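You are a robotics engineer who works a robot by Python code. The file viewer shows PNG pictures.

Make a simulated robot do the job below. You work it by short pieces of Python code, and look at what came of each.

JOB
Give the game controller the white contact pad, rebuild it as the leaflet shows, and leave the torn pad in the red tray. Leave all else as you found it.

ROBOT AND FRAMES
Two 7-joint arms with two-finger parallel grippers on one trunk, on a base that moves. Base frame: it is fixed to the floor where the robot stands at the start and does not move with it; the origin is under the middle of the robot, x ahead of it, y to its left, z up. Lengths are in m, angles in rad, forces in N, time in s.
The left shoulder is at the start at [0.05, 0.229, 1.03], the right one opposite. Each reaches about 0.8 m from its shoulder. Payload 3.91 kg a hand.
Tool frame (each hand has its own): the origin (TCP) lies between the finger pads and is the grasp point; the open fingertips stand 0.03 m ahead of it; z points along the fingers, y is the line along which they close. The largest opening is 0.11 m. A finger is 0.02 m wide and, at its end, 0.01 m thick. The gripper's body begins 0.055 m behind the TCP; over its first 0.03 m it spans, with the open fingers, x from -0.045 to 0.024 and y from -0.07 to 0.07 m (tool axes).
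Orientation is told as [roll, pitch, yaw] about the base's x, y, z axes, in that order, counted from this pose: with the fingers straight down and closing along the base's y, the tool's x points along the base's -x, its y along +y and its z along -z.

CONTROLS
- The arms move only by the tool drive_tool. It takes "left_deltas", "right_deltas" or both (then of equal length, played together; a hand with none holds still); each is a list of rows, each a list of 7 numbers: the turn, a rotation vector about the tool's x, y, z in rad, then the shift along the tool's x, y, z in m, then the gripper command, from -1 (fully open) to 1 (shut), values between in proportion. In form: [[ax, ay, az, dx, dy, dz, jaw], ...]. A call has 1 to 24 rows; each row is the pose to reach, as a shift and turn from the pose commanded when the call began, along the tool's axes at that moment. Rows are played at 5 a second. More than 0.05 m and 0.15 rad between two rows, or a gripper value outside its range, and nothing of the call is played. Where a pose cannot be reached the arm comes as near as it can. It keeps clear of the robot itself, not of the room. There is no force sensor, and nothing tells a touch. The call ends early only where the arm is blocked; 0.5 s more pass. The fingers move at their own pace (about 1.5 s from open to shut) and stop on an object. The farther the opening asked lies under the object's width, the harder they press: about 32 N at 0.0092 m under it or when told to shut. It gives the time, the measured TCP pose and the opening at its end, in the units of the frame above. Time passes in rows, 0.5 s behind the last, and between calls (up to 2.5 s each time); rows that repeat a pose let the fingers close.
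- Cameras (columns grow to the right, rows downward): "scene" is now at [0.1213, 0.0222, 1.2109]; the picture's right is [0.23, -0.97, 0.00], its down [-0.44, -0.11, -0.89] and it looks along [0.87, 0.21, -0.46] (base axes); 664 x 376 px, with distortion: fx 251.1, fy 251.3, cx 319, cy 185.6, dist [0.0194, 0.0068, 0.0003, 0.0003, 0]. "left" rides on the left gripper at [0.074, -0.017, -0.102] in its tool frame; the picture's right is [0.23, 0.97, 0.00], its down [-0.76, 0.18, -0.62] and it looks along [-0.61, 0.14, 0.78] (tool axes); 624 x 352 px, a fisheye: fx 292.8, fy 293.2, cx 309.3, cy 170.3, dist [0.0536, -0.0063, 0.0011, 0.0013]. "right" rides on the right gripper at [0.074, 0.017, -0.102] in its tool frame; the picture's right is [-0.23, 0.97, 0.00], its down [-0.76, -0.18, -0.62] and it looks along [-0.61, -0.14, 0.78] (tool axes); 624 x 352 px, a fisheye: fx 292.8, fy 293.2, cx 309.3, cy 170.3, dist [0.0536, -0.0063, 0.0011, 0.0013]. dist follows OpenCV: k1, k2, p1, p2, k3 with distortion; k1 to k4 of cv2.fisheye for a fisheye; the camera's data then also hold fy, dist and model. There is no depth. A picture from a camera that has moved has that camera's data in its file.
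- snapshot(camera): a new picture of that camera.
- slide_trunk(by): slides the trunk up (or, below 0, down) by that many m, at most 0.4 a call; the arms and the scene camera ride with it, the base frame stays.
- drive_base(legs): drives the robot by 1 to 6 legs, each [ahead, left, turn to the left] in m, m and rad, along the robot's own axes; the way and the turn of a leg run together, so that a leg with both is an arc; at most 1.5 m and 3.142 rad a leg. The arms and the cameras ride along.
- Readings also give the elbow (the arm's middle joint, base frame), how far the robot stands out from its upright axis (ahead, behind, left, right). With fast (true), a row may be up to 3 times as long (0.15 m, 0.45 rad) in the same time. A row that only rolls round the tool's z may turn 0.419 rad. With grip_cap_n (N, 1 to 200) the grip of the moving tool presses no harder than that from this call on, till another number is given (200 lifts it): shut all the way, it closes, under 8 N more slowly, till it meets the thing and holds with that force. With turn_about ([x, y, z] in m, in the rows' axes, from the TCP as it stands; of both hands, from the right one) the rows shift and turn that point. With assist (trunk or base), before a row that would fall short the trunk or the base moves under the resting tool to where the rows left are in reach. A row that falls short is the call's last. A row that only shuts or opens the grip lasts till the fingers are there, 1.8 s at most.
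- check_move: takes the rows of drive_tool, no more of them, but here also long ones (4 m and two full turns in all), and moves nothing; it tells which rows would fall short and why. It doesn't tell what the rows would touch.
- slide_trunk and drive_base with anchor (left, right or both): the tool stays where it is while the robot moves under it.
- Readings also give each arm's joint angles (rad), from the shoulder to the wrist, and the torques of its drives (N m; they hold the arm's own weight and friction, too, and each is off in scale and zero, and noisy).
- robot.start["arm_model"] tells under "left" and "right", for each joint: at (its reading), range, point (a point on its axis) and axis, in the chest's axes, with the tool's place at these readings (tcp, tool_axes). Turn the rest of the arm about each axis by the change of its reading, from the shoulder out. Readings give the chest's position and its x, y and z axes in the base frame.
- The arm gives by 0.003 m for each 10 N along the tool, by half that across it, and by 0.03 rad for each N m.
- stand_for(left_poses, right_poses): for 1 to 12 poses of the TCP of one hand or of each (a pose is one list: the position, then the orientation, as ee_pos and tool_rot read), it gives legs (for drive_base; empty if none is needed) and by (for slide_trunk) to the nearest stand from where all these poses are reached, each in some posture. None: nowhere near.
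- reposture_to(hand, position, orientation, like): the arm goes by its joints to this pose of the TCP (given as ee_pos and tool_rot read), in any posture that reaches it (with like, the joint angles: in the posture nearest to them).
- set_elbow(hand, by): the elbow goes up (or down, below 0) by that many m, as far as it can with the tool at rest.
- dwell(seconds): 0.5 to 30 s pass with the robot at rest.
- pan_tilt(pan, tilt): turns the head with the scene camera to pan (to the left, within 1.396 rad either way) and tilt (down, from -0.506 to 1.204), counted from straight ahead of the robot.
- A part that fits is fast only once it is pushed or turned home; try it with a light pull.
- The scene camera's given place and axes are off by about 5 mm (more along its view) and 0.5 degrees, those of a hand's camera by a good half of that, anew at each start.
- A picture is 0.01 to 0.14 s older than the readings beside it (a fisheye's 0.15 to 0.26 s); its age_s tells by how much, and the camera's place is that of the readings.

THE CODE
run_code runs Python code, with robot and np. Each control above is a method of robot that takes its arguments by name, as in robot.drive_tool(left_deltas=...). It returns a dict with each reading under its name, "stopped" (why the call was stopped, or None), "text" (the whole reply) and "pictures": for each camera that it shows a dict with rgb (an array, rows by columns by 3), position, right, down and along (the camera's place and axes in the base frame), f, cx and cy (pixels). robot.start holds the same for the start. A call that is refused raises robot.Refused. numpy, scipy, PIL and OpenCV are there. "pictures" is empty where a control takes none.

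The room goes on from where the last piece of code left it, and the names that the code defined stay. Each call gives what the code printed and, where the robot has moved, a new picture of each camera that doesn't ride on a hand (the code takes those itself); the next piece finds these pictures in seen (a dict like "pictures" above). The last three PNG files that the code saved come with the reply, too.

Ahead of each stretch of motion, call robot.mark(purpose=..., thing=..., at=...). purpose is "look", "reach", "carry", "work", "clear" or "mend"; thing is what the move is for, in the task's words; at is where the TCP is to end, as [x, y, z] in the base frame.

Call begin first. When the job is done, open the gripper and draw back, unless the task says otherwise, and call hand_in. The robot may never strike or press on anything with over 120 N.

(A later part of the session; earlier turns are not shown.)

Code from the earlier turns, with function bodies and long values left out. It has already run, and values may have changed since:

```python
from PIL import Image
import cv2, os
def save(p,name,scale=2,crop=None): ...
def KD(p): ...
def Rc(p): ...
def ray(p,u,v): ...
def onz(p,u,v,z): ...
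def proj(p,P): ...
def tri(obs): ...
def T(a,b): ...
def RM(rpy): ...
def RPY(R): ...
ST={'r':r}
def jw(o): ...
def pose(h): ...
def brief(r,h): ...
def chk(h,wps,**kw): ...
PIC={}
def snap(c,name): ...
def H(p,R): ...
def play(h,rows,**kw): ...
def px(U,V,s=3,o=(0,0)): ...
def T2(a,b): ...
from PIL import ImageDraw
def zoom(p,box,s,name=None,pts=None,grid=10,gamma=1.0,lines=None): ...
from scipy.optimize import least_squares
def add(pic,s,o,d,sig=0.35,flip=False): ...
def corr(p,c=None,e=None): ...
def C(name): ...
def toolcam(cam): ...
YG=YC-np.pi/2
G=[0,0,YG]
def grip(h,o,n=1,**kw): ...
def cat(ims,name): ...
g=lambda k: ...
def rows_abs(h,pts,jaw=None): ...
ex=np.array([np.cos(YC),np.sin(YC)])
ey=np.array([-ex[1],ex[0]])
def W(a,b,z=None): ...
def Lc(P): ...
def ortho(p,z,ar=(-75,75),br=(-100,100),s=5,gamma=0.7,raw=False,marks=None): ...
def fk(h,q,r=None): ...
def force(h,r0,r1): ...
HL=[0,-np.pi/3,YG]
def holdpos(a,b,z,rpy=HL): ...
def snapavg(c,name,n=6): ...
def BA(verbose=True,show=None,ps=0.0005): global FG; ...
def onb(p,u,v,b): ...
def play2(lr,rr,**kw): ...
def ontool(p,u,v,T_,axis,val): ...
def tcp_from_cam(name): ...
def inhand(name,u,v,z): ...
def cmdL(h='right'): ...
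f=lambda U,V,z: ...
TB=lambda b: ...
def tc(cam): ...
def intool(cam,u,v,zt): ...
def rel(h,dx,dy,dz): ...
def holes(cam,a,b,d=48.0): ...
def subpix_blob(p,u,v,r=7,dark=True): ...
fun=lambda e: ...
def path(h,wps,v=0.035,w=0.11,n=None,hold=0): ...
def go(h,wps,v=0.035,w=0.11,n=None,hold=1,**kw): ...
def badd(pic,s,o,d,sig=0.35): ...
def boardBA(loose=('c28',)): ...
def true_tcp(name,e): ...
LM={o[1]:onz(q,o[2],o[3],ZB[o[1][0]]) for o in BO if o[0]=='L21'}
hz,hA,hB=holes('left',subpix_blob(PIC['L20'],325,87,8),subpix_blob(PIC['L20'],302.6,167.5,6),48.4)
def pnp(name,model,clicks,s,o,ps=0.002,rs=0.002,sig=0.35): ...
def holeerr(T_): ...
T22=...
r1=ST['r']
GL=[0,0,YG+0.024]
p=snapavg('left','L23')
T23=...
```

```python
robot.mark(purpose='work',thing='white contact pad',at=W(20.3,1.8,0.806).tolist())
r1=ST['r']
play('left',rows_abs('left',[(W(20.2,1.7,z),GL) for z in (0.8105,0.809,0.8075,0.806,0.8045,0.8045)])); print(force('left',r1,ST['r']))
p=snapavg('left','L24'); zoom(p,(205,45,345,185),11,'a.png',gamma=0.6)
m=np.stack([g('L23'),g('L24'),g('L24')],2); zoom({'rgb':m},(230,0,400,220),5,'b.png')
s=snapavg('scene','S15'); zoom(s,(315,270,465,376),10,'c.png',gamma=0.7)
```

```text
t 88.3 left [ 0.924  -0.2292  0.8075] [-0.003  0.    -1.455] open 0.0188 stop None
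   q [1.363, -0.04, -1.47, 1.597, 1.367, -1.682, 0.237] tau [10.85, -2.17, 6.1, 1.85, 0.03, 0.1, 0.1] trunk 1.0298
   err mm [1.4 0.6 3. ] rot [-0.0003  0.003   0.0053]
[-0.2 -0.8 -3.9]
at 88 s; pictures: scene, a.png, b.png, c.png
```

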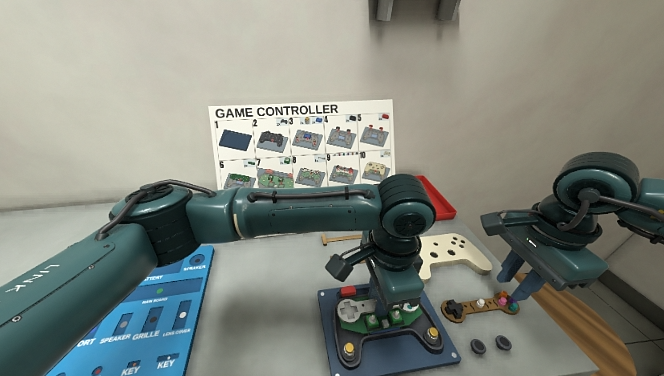

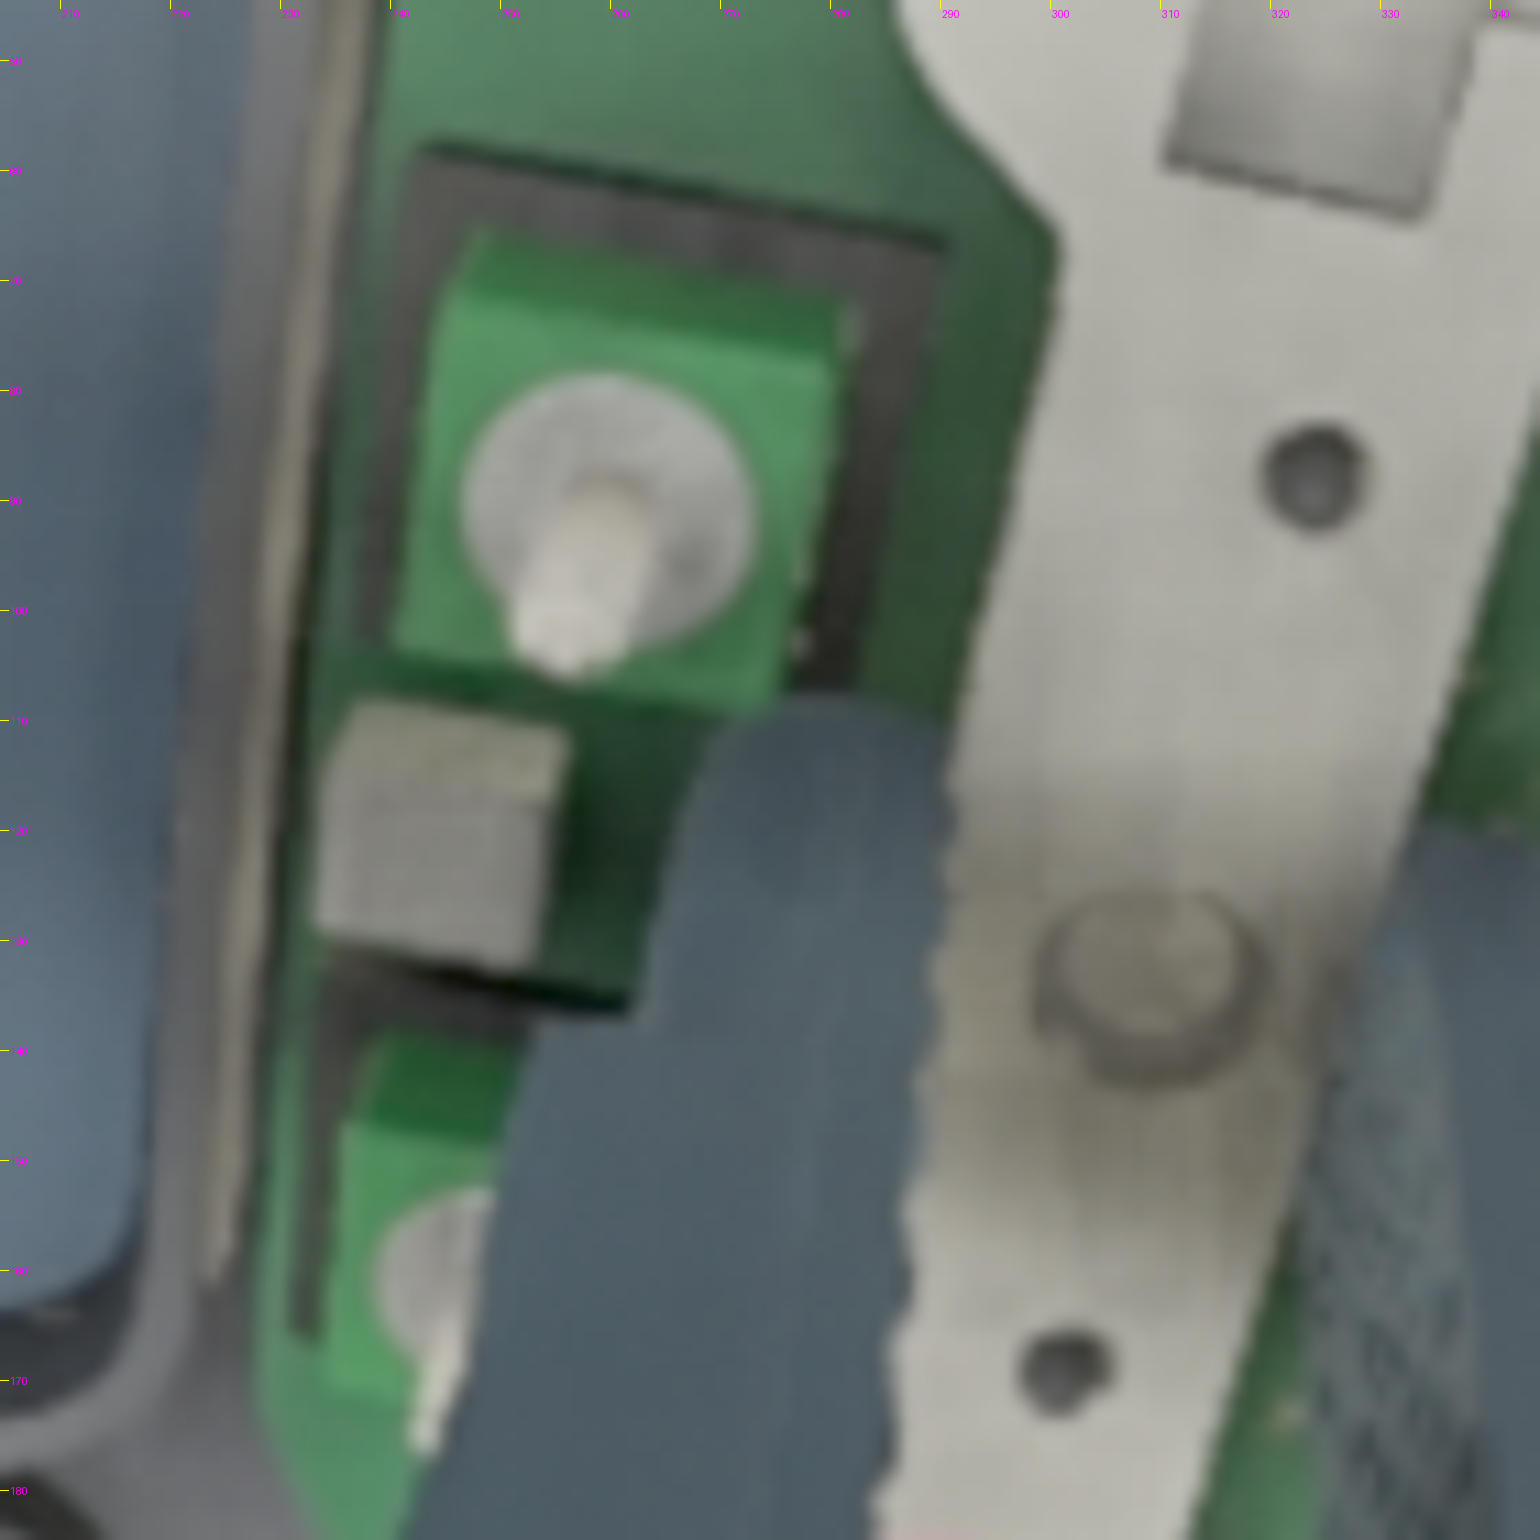

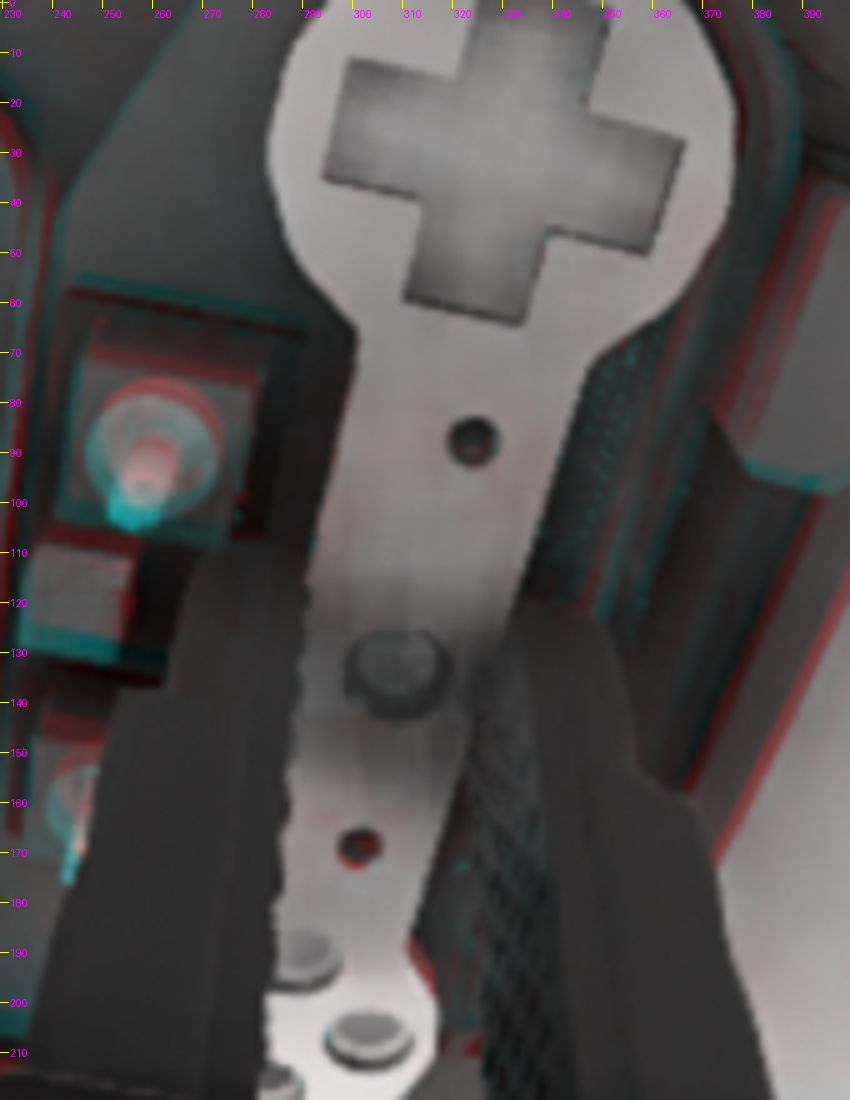

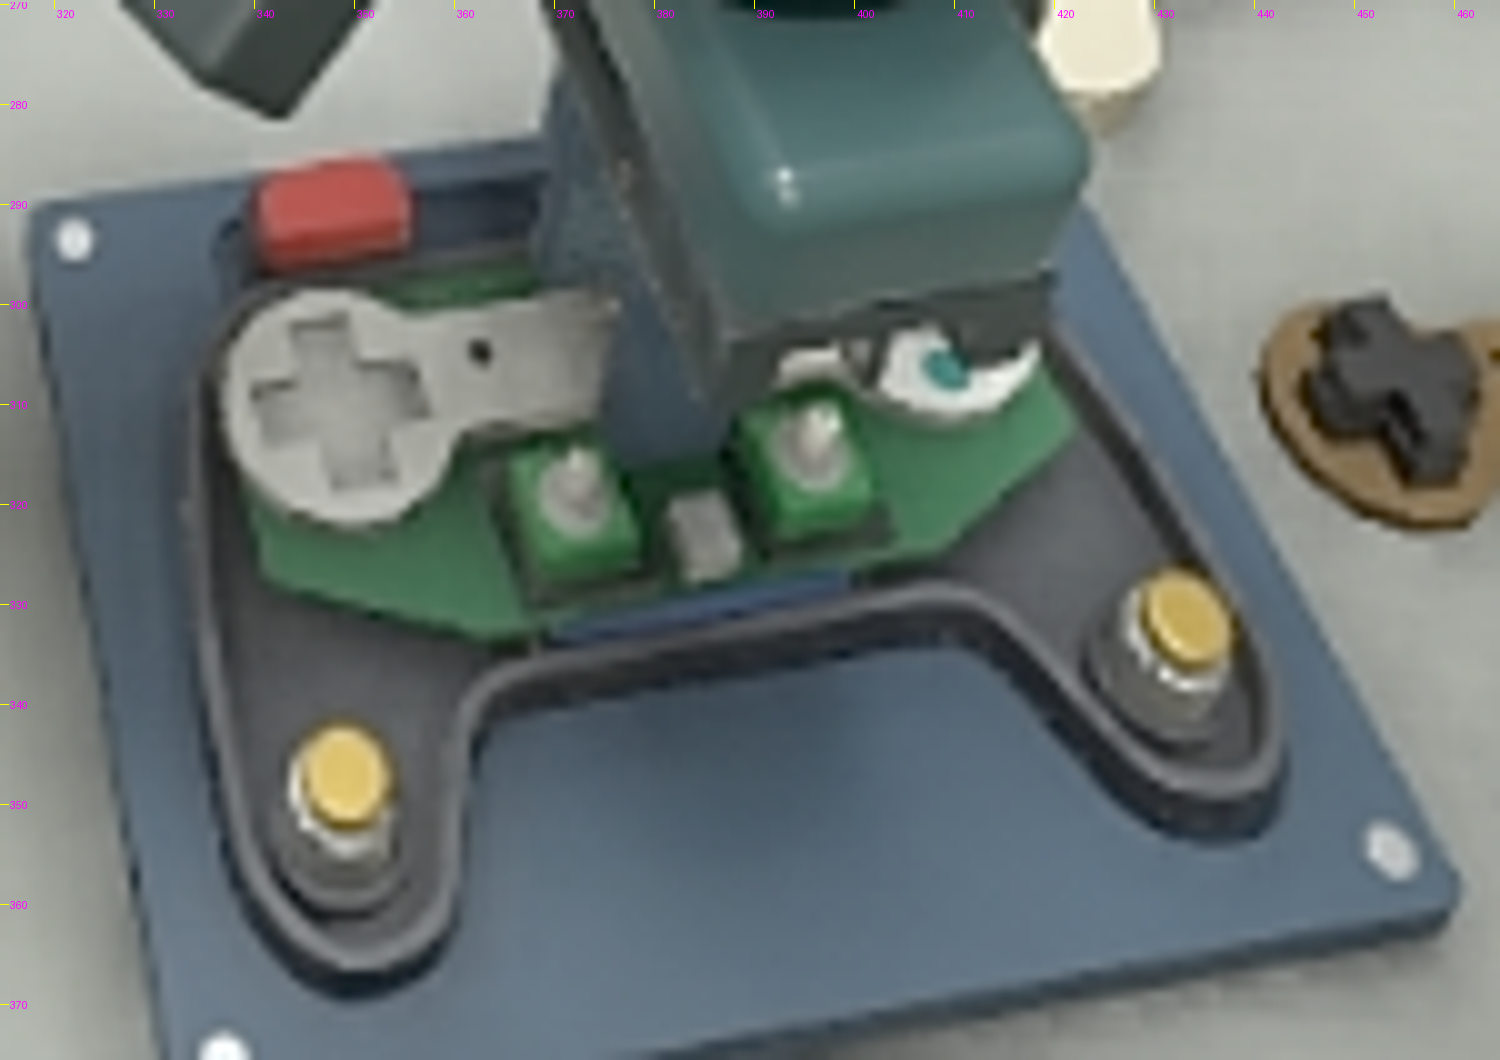

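```python
grip('left',0.0235)
p=snapavg('left','L25')
rows=rows_abs('left',[(W(20.2,1.2,0.808),GL),(W(20.2,0.7,0.8125),GL)])+rows_abs('left',[(W(20.2,0.2,0.8135),GL)]*2,jaw=jw(0.008))+rows_abs('left',[(W(20.2,0.2,z),GL) for z in (0.811,0.8085,0.806,0.8048,0.8048)],jaw=jw(0.008))
play('left',rows); print(force('left',r1,ST['r']))
p=snapavg('left','L26')
cat([zoom(PIC[k],(235,40,365,215),5,gamma=0.6) for k in ('L24','L25','L26')],'a.png')
```

```text
t 88.9 left [ 0.9243 -0.2293  0.8075] [-0.003  0.    -1.455] open 0.0238 stop None
   q [1.363, -0.04, -1.47, 1.595, 1.367, -1.682, 0.236] tau [10.34, -1.92, 5.81, 1.78, 0.08, 0.18, 0.07] trunk 1.0297
   err mm [1.7 0.5 3. ] rot [-0.0003  0.003   0.0053]
t 90.8 left [ 0.9227 -0.2316  0.8097] [ 0.007  0.    -1.455] open 0.0076 stop None
   q [1.365, -0.047, -1.468, 1.597, 1.361, -1.688, 0.243] tau [9.05, -2.39, 4.28, 2.03, 0.29, 0.3, 0.13] trunk 1.0298
   err mm [-0.  -0.3  4.9] rot [ 0.0008 -0.007   0.0053]
[-1.6 -1.5 -9.5]
at 91 s; pictures: scene, a.png
```

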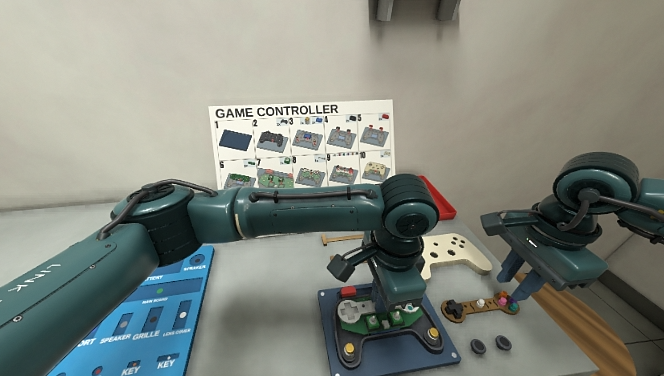

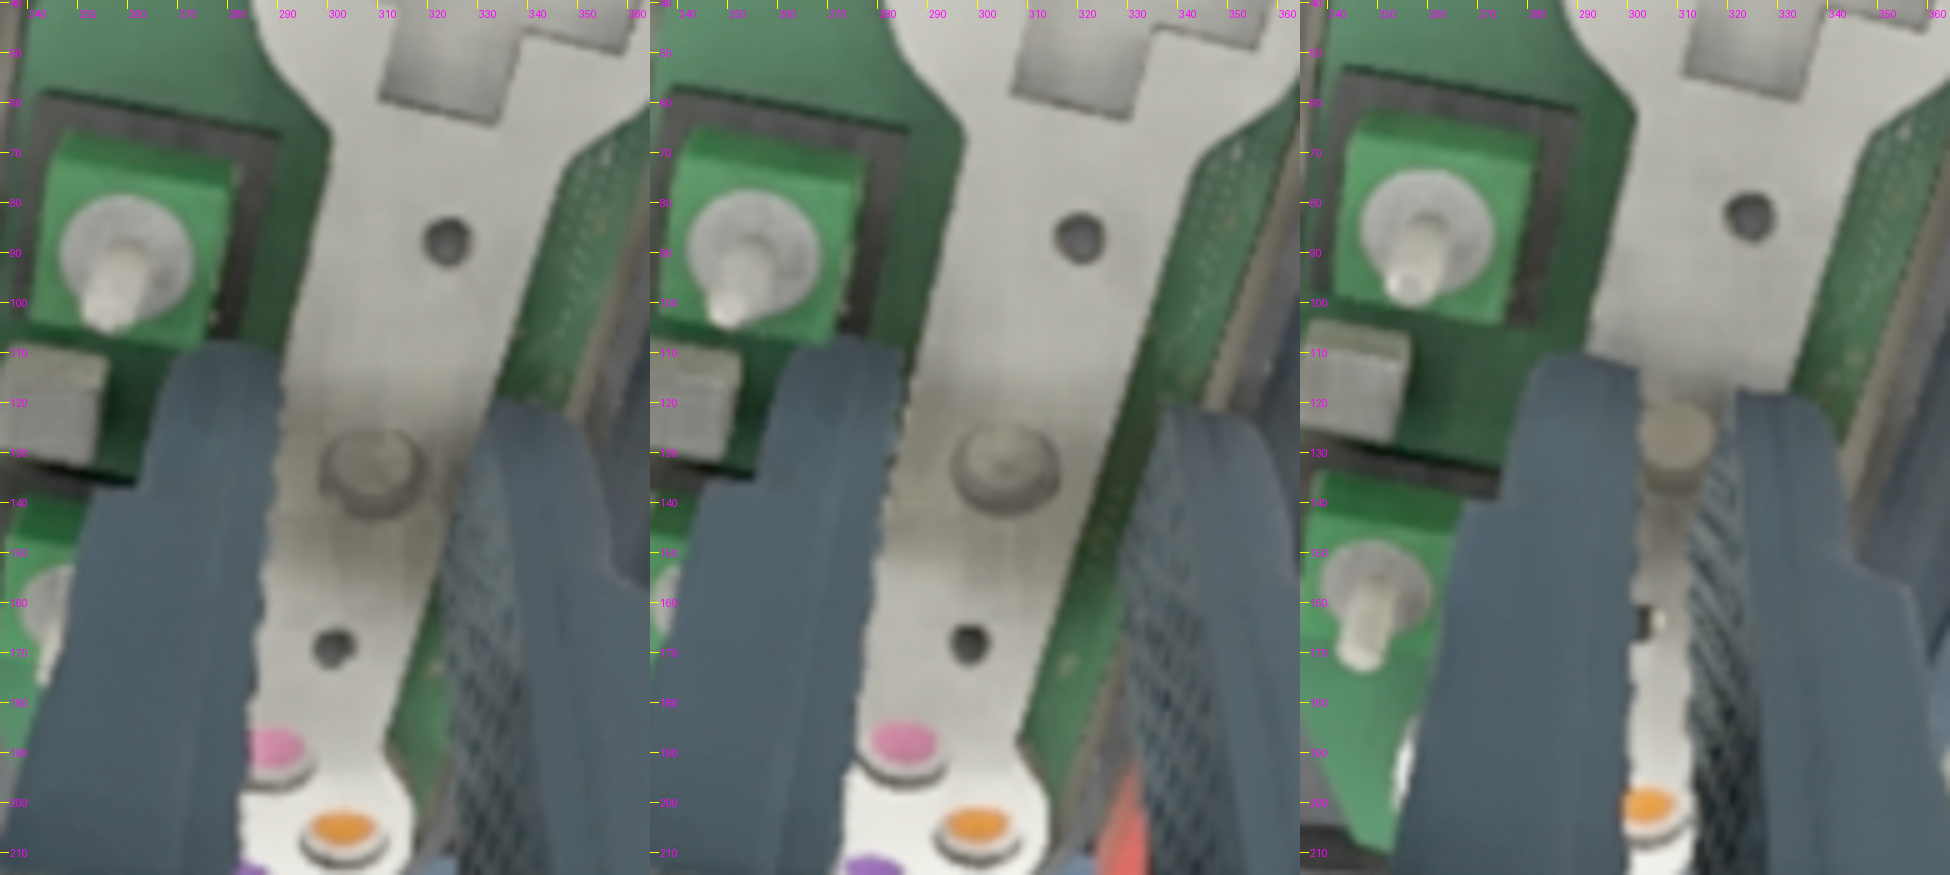

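```python
robot.mark(purpose='clear',thing='white contact pad',at=W(22,150,0.822).tolist())
lw=[(W(20.2,0.5,0.83),GL,0.02,0.012),(W(21,50,0.86),[0,-0.3,YG],0.06),(W(22,150,0.822),HL,0.11)]
chk('left',lw)
go('left',lw,hold=0)
p=snapavg('right','c39'); zoom(p,(260,50,360,150),12,'a.png',gamma=0.7)
p=snapavg('left','L27'); zoom(p,(180,30,440,160),7,'b.png',gamma=0.6)
s=snapavg('scene','S16'); zoom(s,(315,270,535,376),8,'c.png',gamma=0.8)
```

```text
13 every row is in reach
t 93.9 left [ 0.9116 -0.0821  0.8221] [ 0.003 -1.049 -1.488] open 0.1095 stop None
   q [0.749, 0.995, -1.115, 2.314, 1.391, -0.641, -0.356] tau [7.39, 3.24, 5.7, 3.99, 0.3, 0.95, 0.04] trunk 1.0297
   err mm [ 0.  -0.2  0.1] rot [-0.0017 -0.0016 -0.0011]
at 94 s; pictures: scene, a.png, b.png, c.png
```

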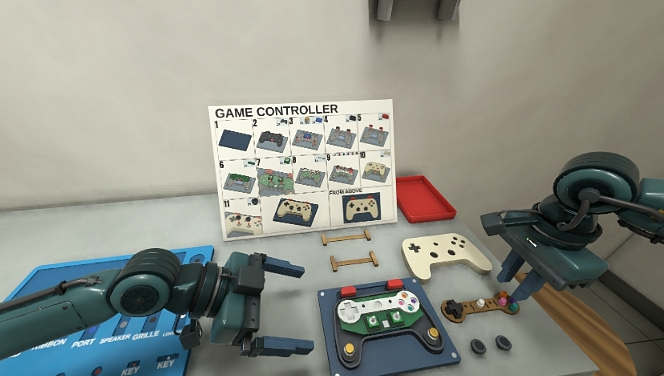

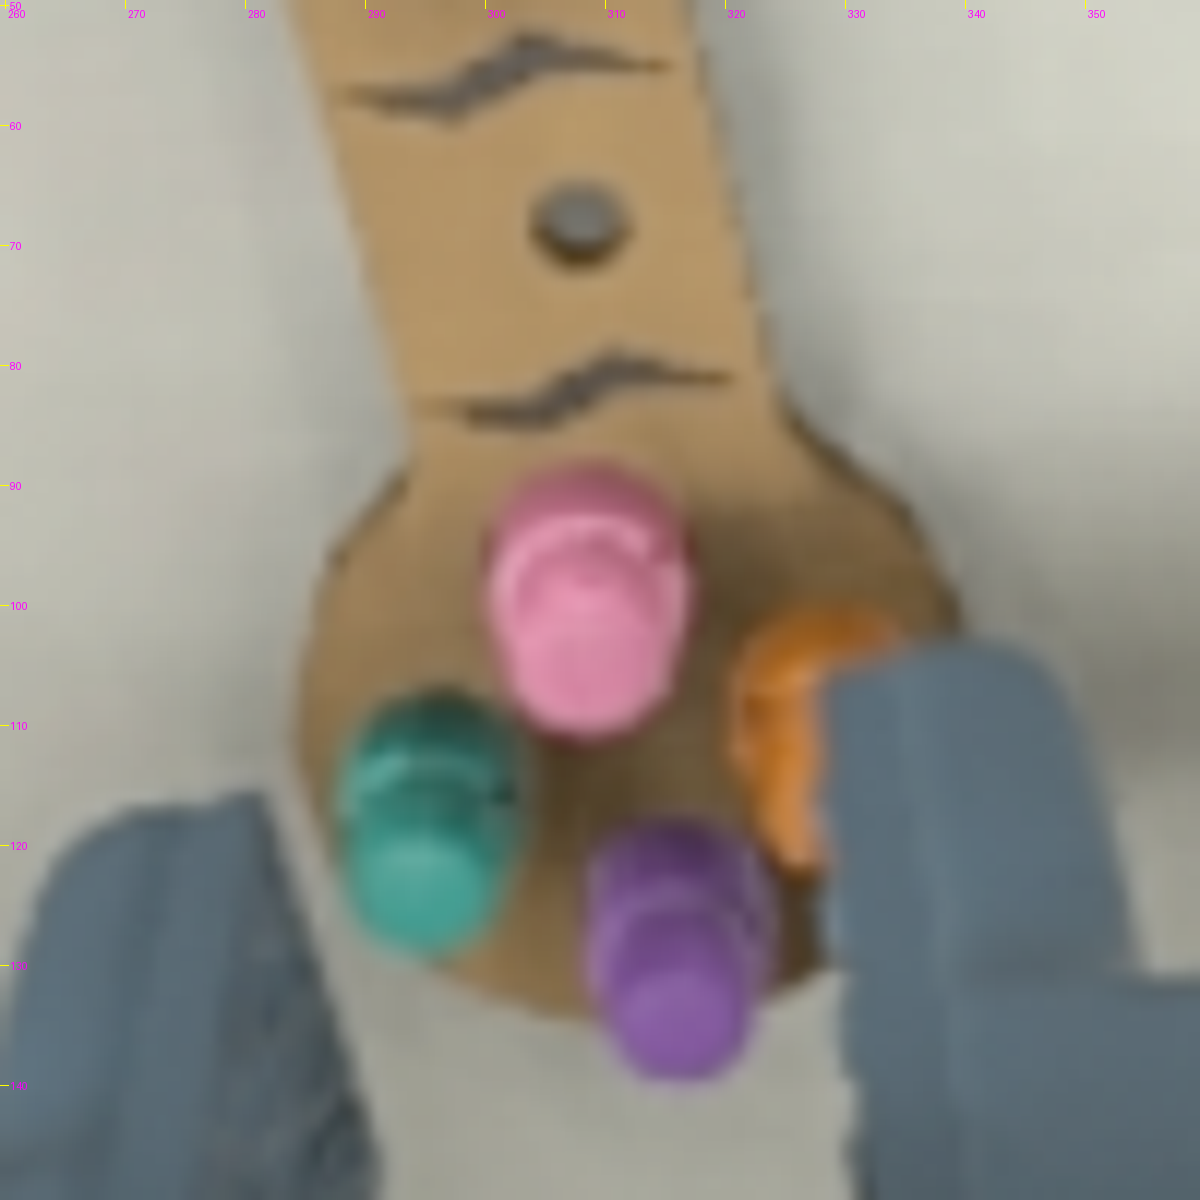

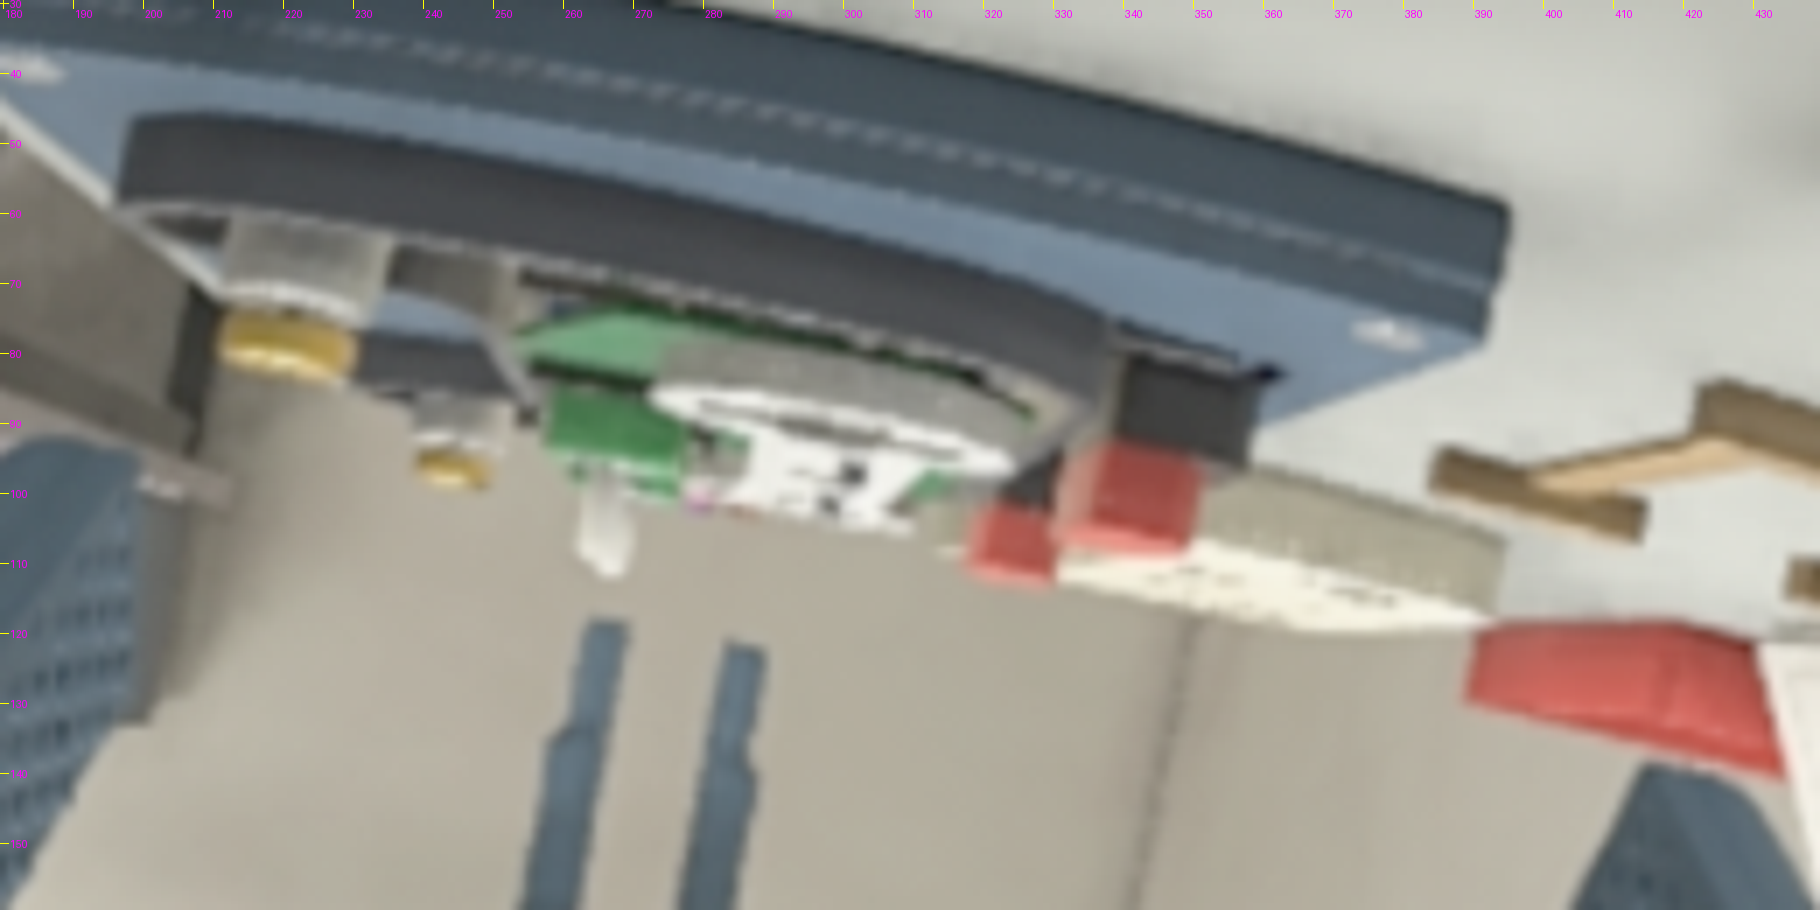

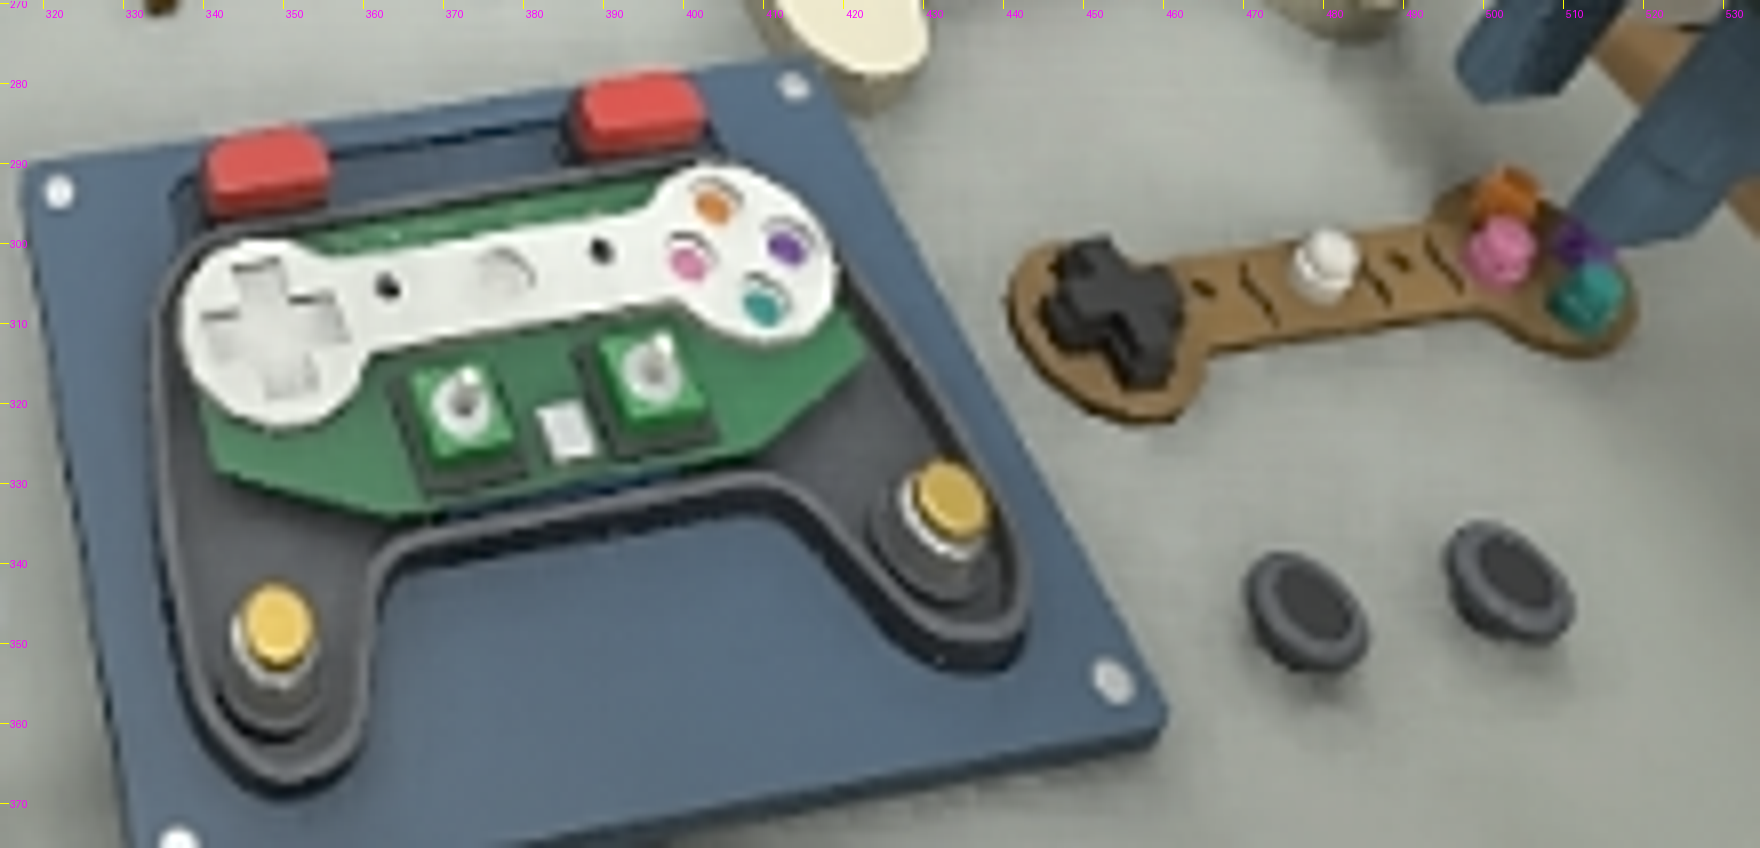

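```python
q=corr(PIC['c39']); t,R=tcp_from_cam('c39'); print('tcp',Lc(t),t[2],'cmd',cmdL())
for n,UV in dict(pink=(587,665),teal=(419,895),purple=(680,1022)).items(): print(n,Lc(onz(q,*px(*UV,12,(260,50)),0.7697)).round(1))
print('hole',Lc(onz(q,*px(581,226,12,(260,50)),0.7557)),'home',Lc(onz(q,*px(536,283,7,(220,0)),0.7697)))
```

```text
tcp [   5.90347247 -223.91261182] 0.8297110026003953 cmd [   4.99630923 -225.98904076]
pink [   4.8 -226.3]
teal [  -7.  -237.5]
purple [   4.9 -248.4]
hole [   8.70239983 -207.83836136] home [   7.45377496 -185.43151844]
at 94 s; pictures: none, as the robot has not moved
```

```python
robot.mark(purpose='reach',thing='pink button',at=W(3.9,-223.4,0.7937).tolist())
go('right',[(W(3.9,-223.4,0.81),G,0.018,0.012),(W(3.9,-223.4,0.8025),G,0.018,0.005)],hold=1)
p=snapavg('right','c40'); zoom(p,(255,60,365,180),11,'a.png',gamma=0.7)
```

```text
t 95.4 right [ 0.9252 -0.455   0.8025] [-0.003  0.004 -1.486] open 0.0185 stop None
   q [1.187, 1.286, -1.26, 2.072, -1.688, 1.569, -0.967] tau [9.77, 2.09, 4.92, -0.72, 0.08, -0.07, -0.31] trunk 1.0297
   err mm [-0.6  0.5 -0. ] rot [ 0.0037  0.0033 -0.0017]
at 95 s; pictures: scene, a.png
```

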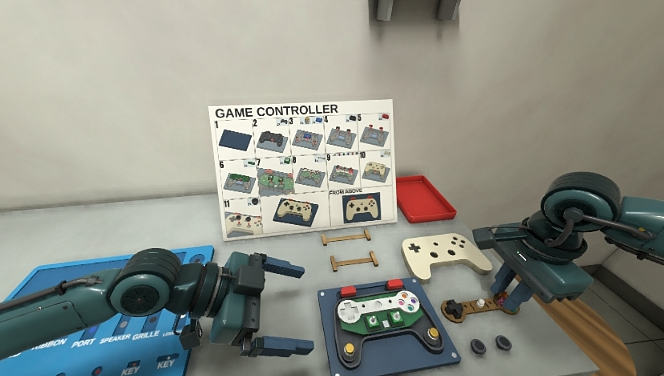

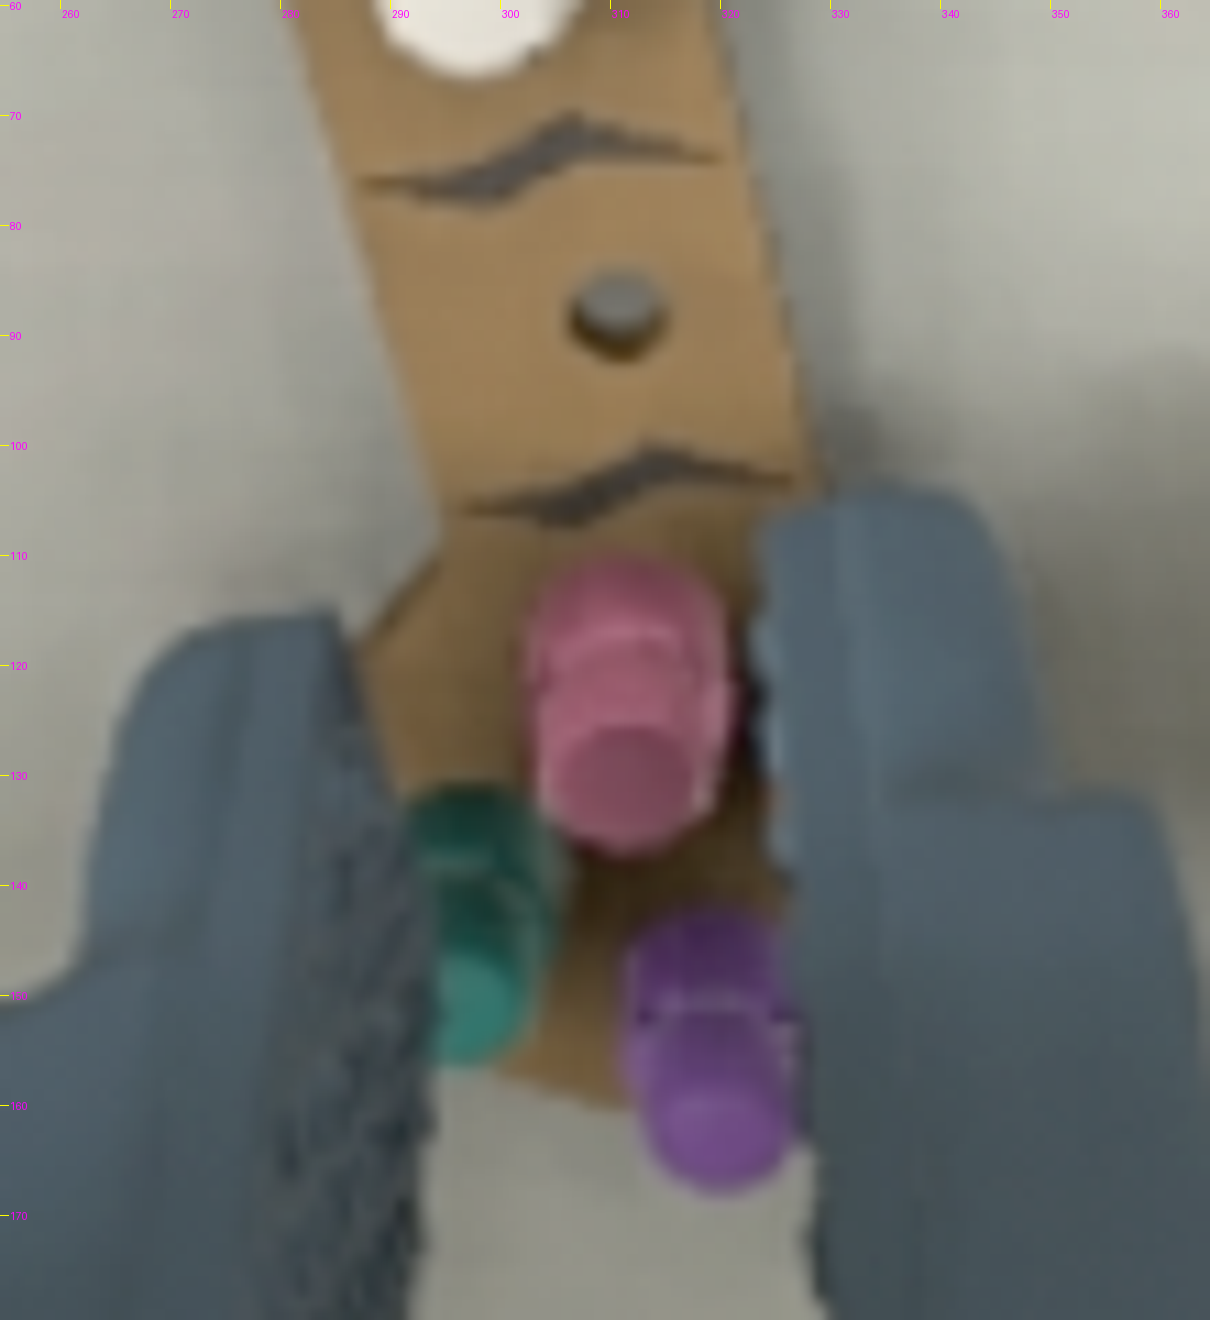

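```python
for n,UV in dict(pink=(624,787),teal=(462,1006),purple=(722,1135)).items(): print(n,[inhand('c40',*px(*UV,11,(255,60)),z).round(1).tolist() for z in (0.7697,0.7687)])
for n,a,b in [('pink',(587,665),(624,787)),('purple',(680,1022),(722,1135)),('hole',(581,226),(618,315))]:
    X,e=tri([(corr(PIC['c39']),*px(*a,12,(260,50))),(corr(PIC['c40']),*px(*b,11,(255,60)))]); print(n,Lc(X),X[2],e)
print('hole',inhand('c40',*px(618,315,11,(255,60)),0.7557))
t,R=tcp_from_cam('c40'); print(Lc(t),t[2])
```

```text
pink [[-5.1, 0.4, 32.4], [-5.7, 0.2, 33.4]]
teal [[-16.0, -10.7, 32.5], [-16.6, -10.9, 33.5]]
purple [[-27.1, 0.7, 32.4], [-27.8, 0.6, 33.4]]
pink [   6.24467219 -220.85320137] 0.7813401110208427 [array([-0., -0.]), array([-0.,  0.])]
purple [   6.00516338 -243.12590909] 0.7784078514628063 [array([ 0.1, -0. ]), array([-0.2,  0. ])]
hole [  10.05298911 -203.01312109] 0.770464243522285 [array([ 0., -0.]), array([-0.1,  0. ])]
hole [13.55  4.39 46.47]
[   4.45559205 -222.61335414] 0.8021580889464803
at 95 s; pictures: none, as the robot has not moved
```

```python
r1=ST['r']
go('right',[(W(4.2,-223.5,0.7935),G,0.016,0.004)],hold=1); print(force('right',r1,ST['r']))
p=snapavg('right','c41')
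grip('right',0.0,grip_cap_n=10)
p=snapavg('right','pk_pink')
robot.mark(purpose='carry',thing='pink button',at=W(18,-36,0.817).tolist())
go('right',[(W(4.2,-223.5,0.7985),G,None,0.0025)],hold=1)
p=snapavg('right','c42')
cat([zoom(PIC[k],(270,50,350,200),7,gamma=0.7) for k in ('c41','pk_pink','c42')],'a.png')
s=snapavg('scene','S17'); m=np.stack([g('S16'),g('S17'),g('S17')],2); zoom({'rgb':m},(430,260,540,350),10,'b.png')
```

```text
t 96.5 right [ 0.9267 -0.4542  0.7928] [-0.003  0.004 -1.486] open 0.0168 stop None
   q [1.169, 1.281, -1.271, 2.066, -1.705, 1.55, -0.965] tau [8.85, 3.3, 4.52, -0.9, 0.03, -0.22, -0.31] trunk 1.0297
   err mm [ 0.6  1.3 -0.7] rot [ 0.0037  0.0033 -0.0017]
[ 0.3 -0.6 -1.9]
t 97.7 right [ 0.9267 -0.4543  0.7928] [-0.003  0.004 -1.486] open 0.0069 stop None
   q [1.169, 1.283, -1.271, 2.066, -1.705, 1.55, -0.965] tau [8.96, 2.33, 4.68, -1.05, 0.11, -0.19, -0.36] trunk 1.0297
   err mm [ 0.6  1.2 -0.7] rot [ 0.0037  0.0033 -0.0017]
t 98.6 right [ 0.9259 -0.4543  0.7989] [-0.003  0.004 -1.486] open 0.0069 stop None
   q [1.178, 1.283, -1.264, 2.068, -1.696, 1.562, -0.965] tau [9.72, 3.39, 4.71, -0.91, 0.1, -0.05, -0.31] trunk 1.0297
   err mm [-0.2  1.2  0.4] rot [ 0.0037  0.0033 -0.0017]
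at 99 s; pictures: scene, a.png, b.png
```

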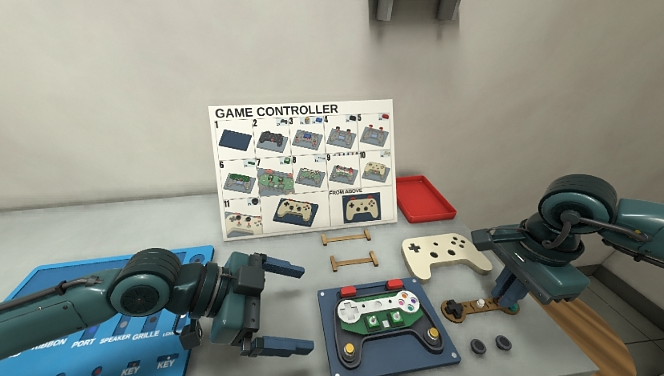

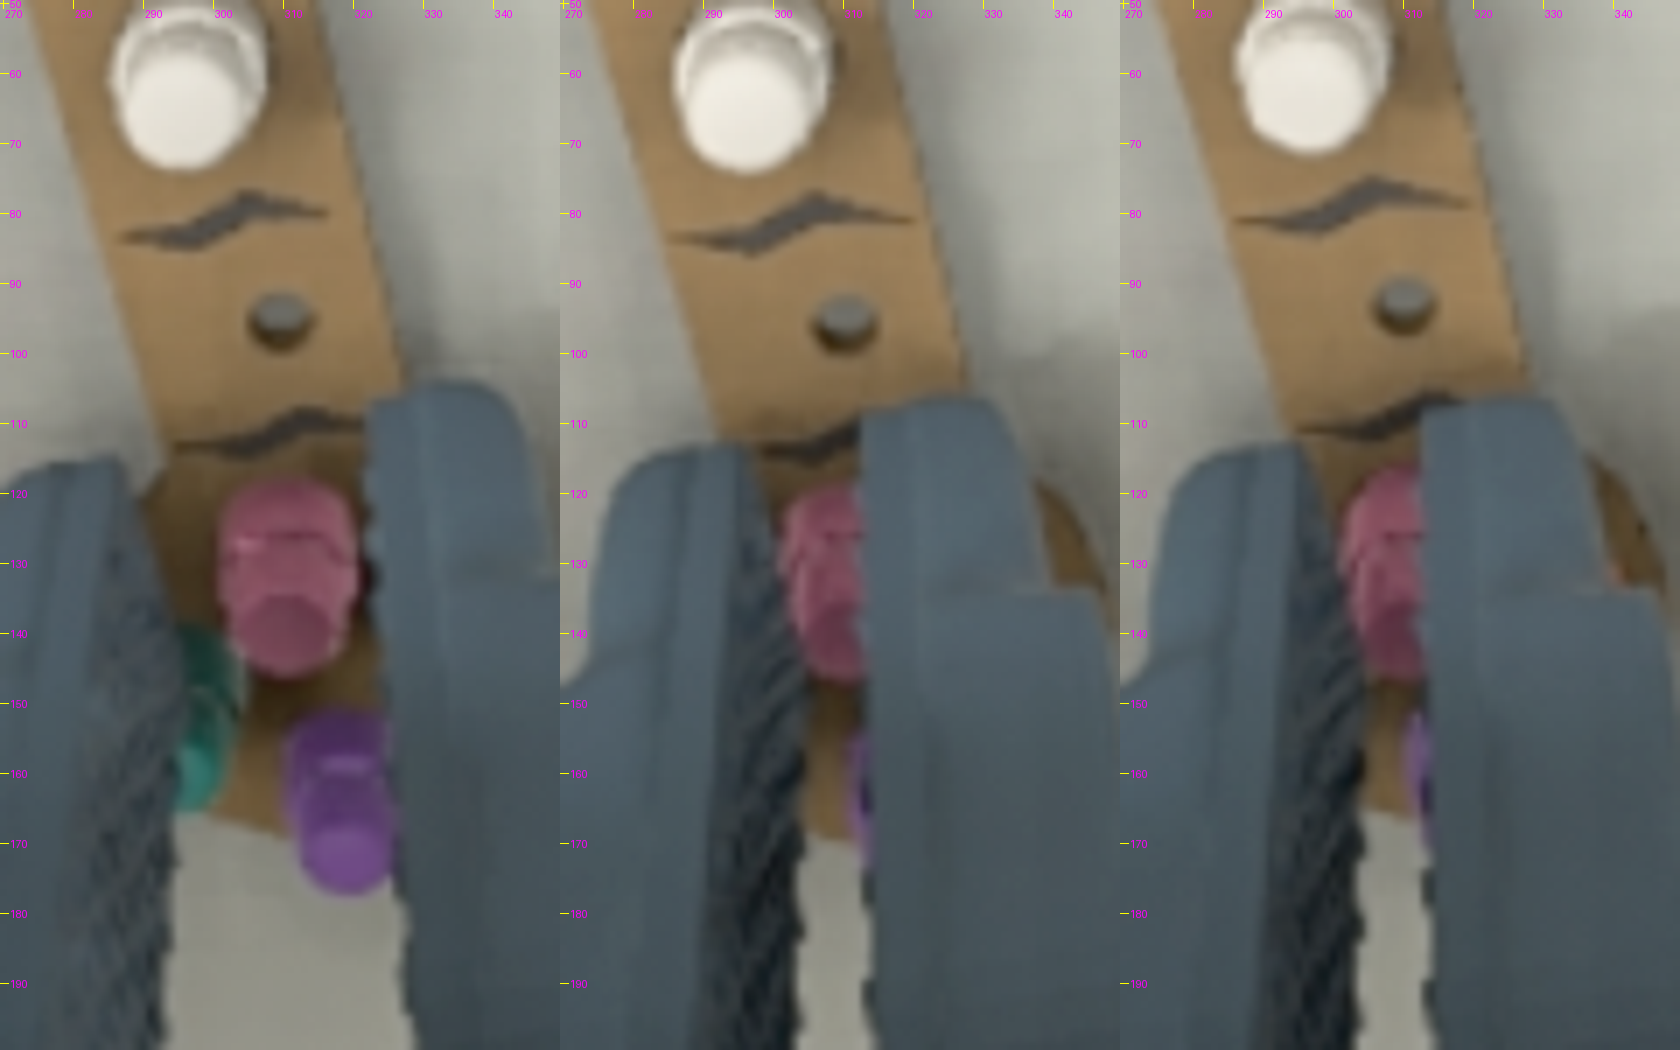

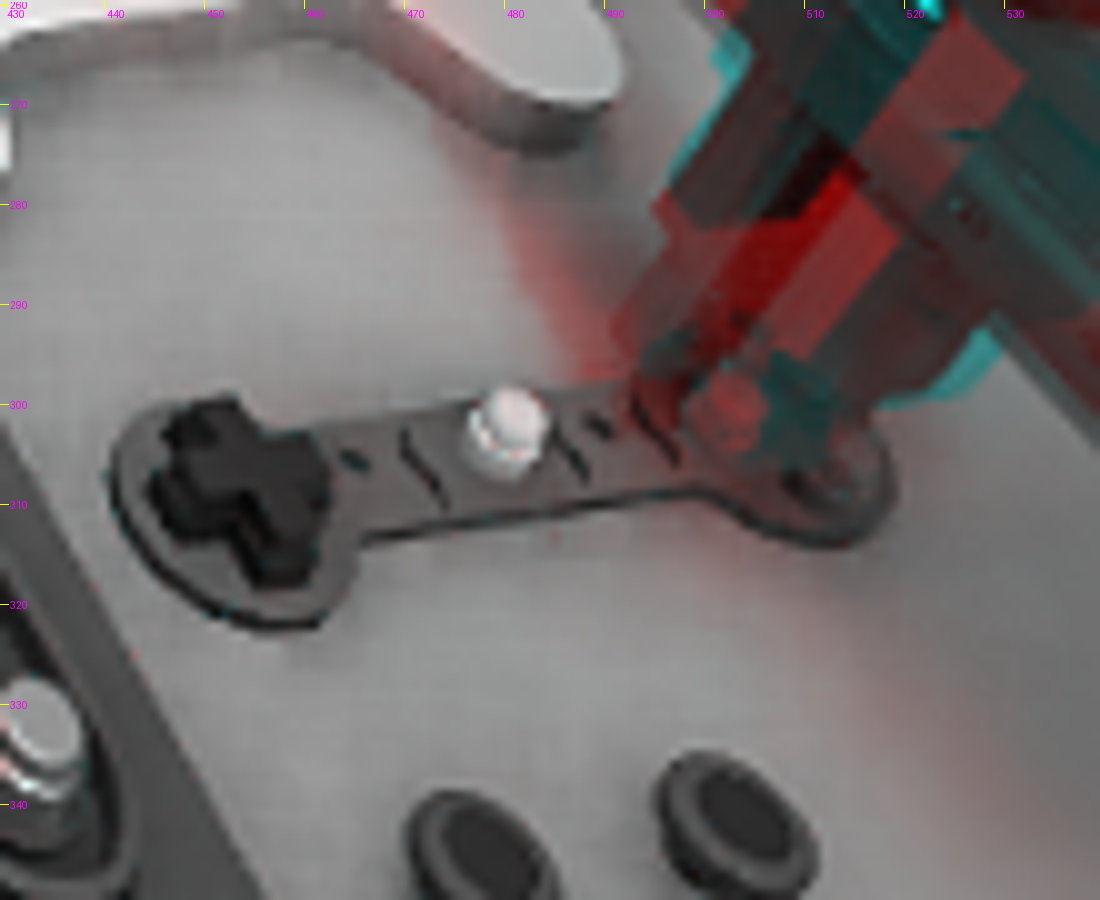

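```python
GC=[0,0,YG+0.012]
go('right',[(W(4.2,-223.5,0.815),G,None,0.012),(W(7,-190,0.842),G,None,0.03),(W(17,-60,0.845),GC,None),(W(18.3,-37.5,0.836),GC,None,0.018),(W(18.3,-37.0,0.8225),GC,None,0.007)],hold=2)
p=snapavg('right','c43')
def tortho(name,zt,xr=(-30,80),yr=(-28,28),s=10,gamma=0.8,ov=None):
    """tool-frame top view at depth zt (mm); picture: x up, y right"""
    p=PIC[name]; q=tc(p['cam']); x=xr[1]-(np.arange(int((xr[1]-xr[0])*s))+.5)/s; y=yr[0]+(np.arange(int((yr[1]-yr[0])*s))+.5)/s
    X,Y=np.meshgrid(x,y,indexing='ij'); uv=proj(q,np.stack([X,Y,np.full(X.shape,zt)],-1).reshape(-1,3)/1000).reshape(*X.shape,2).astype(np.float32)
    im=cv2.remap(p['rgb'],uv[...,0],uv[...,1],cv2.INTER_CUBIC); im=Image.fromarray((255*(im/255.)**gamma).astype(np.uint8)); d=ImageDraw.Draw(im)
    f=lambda a,b:((b-yr[0])*s-.5,(xr[1]-a)*s-.5)
    for t in range(-(-int(yr[0])//5)*5,int(yr[1])+1,5): X_=f(0,t)[0]; d.line([X_,0,X_,8],fill=(255,255,0)); d.text((X_+2,8),str(t),fill=(255,0,255))
    for t in range(-(-int(xr[0])//5)*5,int(xr[1])+1,5): Y_=f(t,0)[1]; d.line([0,Y_,8,Y_],fill=(255,255,0)); d.text((10,Y_-5),str(t),fill=(255,0,255))
    for ln in (ov or []):
        for a,b in ln: X_,Y_=f(a,b); d.point([X_,Y_],fill=(255,0,0)); d.point([X_+1,Y_],fill=(255,0,0))
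    return im
for k in ('pk_pink','c43'): print(k,tcp_from_cam(k)[0][2],PIC[k]['tcp'][0][2],PIC[k]['cmd'][2,3])
cat([tortho('pk_pink',37.5,s=11),tortho('c43',43.5,s=11)],'a.png')
p=snapavg('left','L28'); zoom(p,(240,60,350,140),12,'b.png',gamma=0.7)
```

```text
t 101.3 right [ 0.922  -0.269   0.8218] [-0.003  0.002 -1.475] open 0.0069 stop None
   q [1.281, 0.754, -1.311, 2.155, -1.712, 1.735, -0.382] tau [12.56, 0.4, 4.57, -0.87, 0.0, -0.14, -0.31] trunk 1.0302
   err mm [-2.  -0.5 -0.7] rot [ 0.0017  0.0032 -0.0027]
pk_pink 0.7930465754221834 0.7928 0.7935003265364083
c43 0.8214044902453064 0.8218 0.8224914484782505
at 101 s; pictures: scene, a.png, b.png
```

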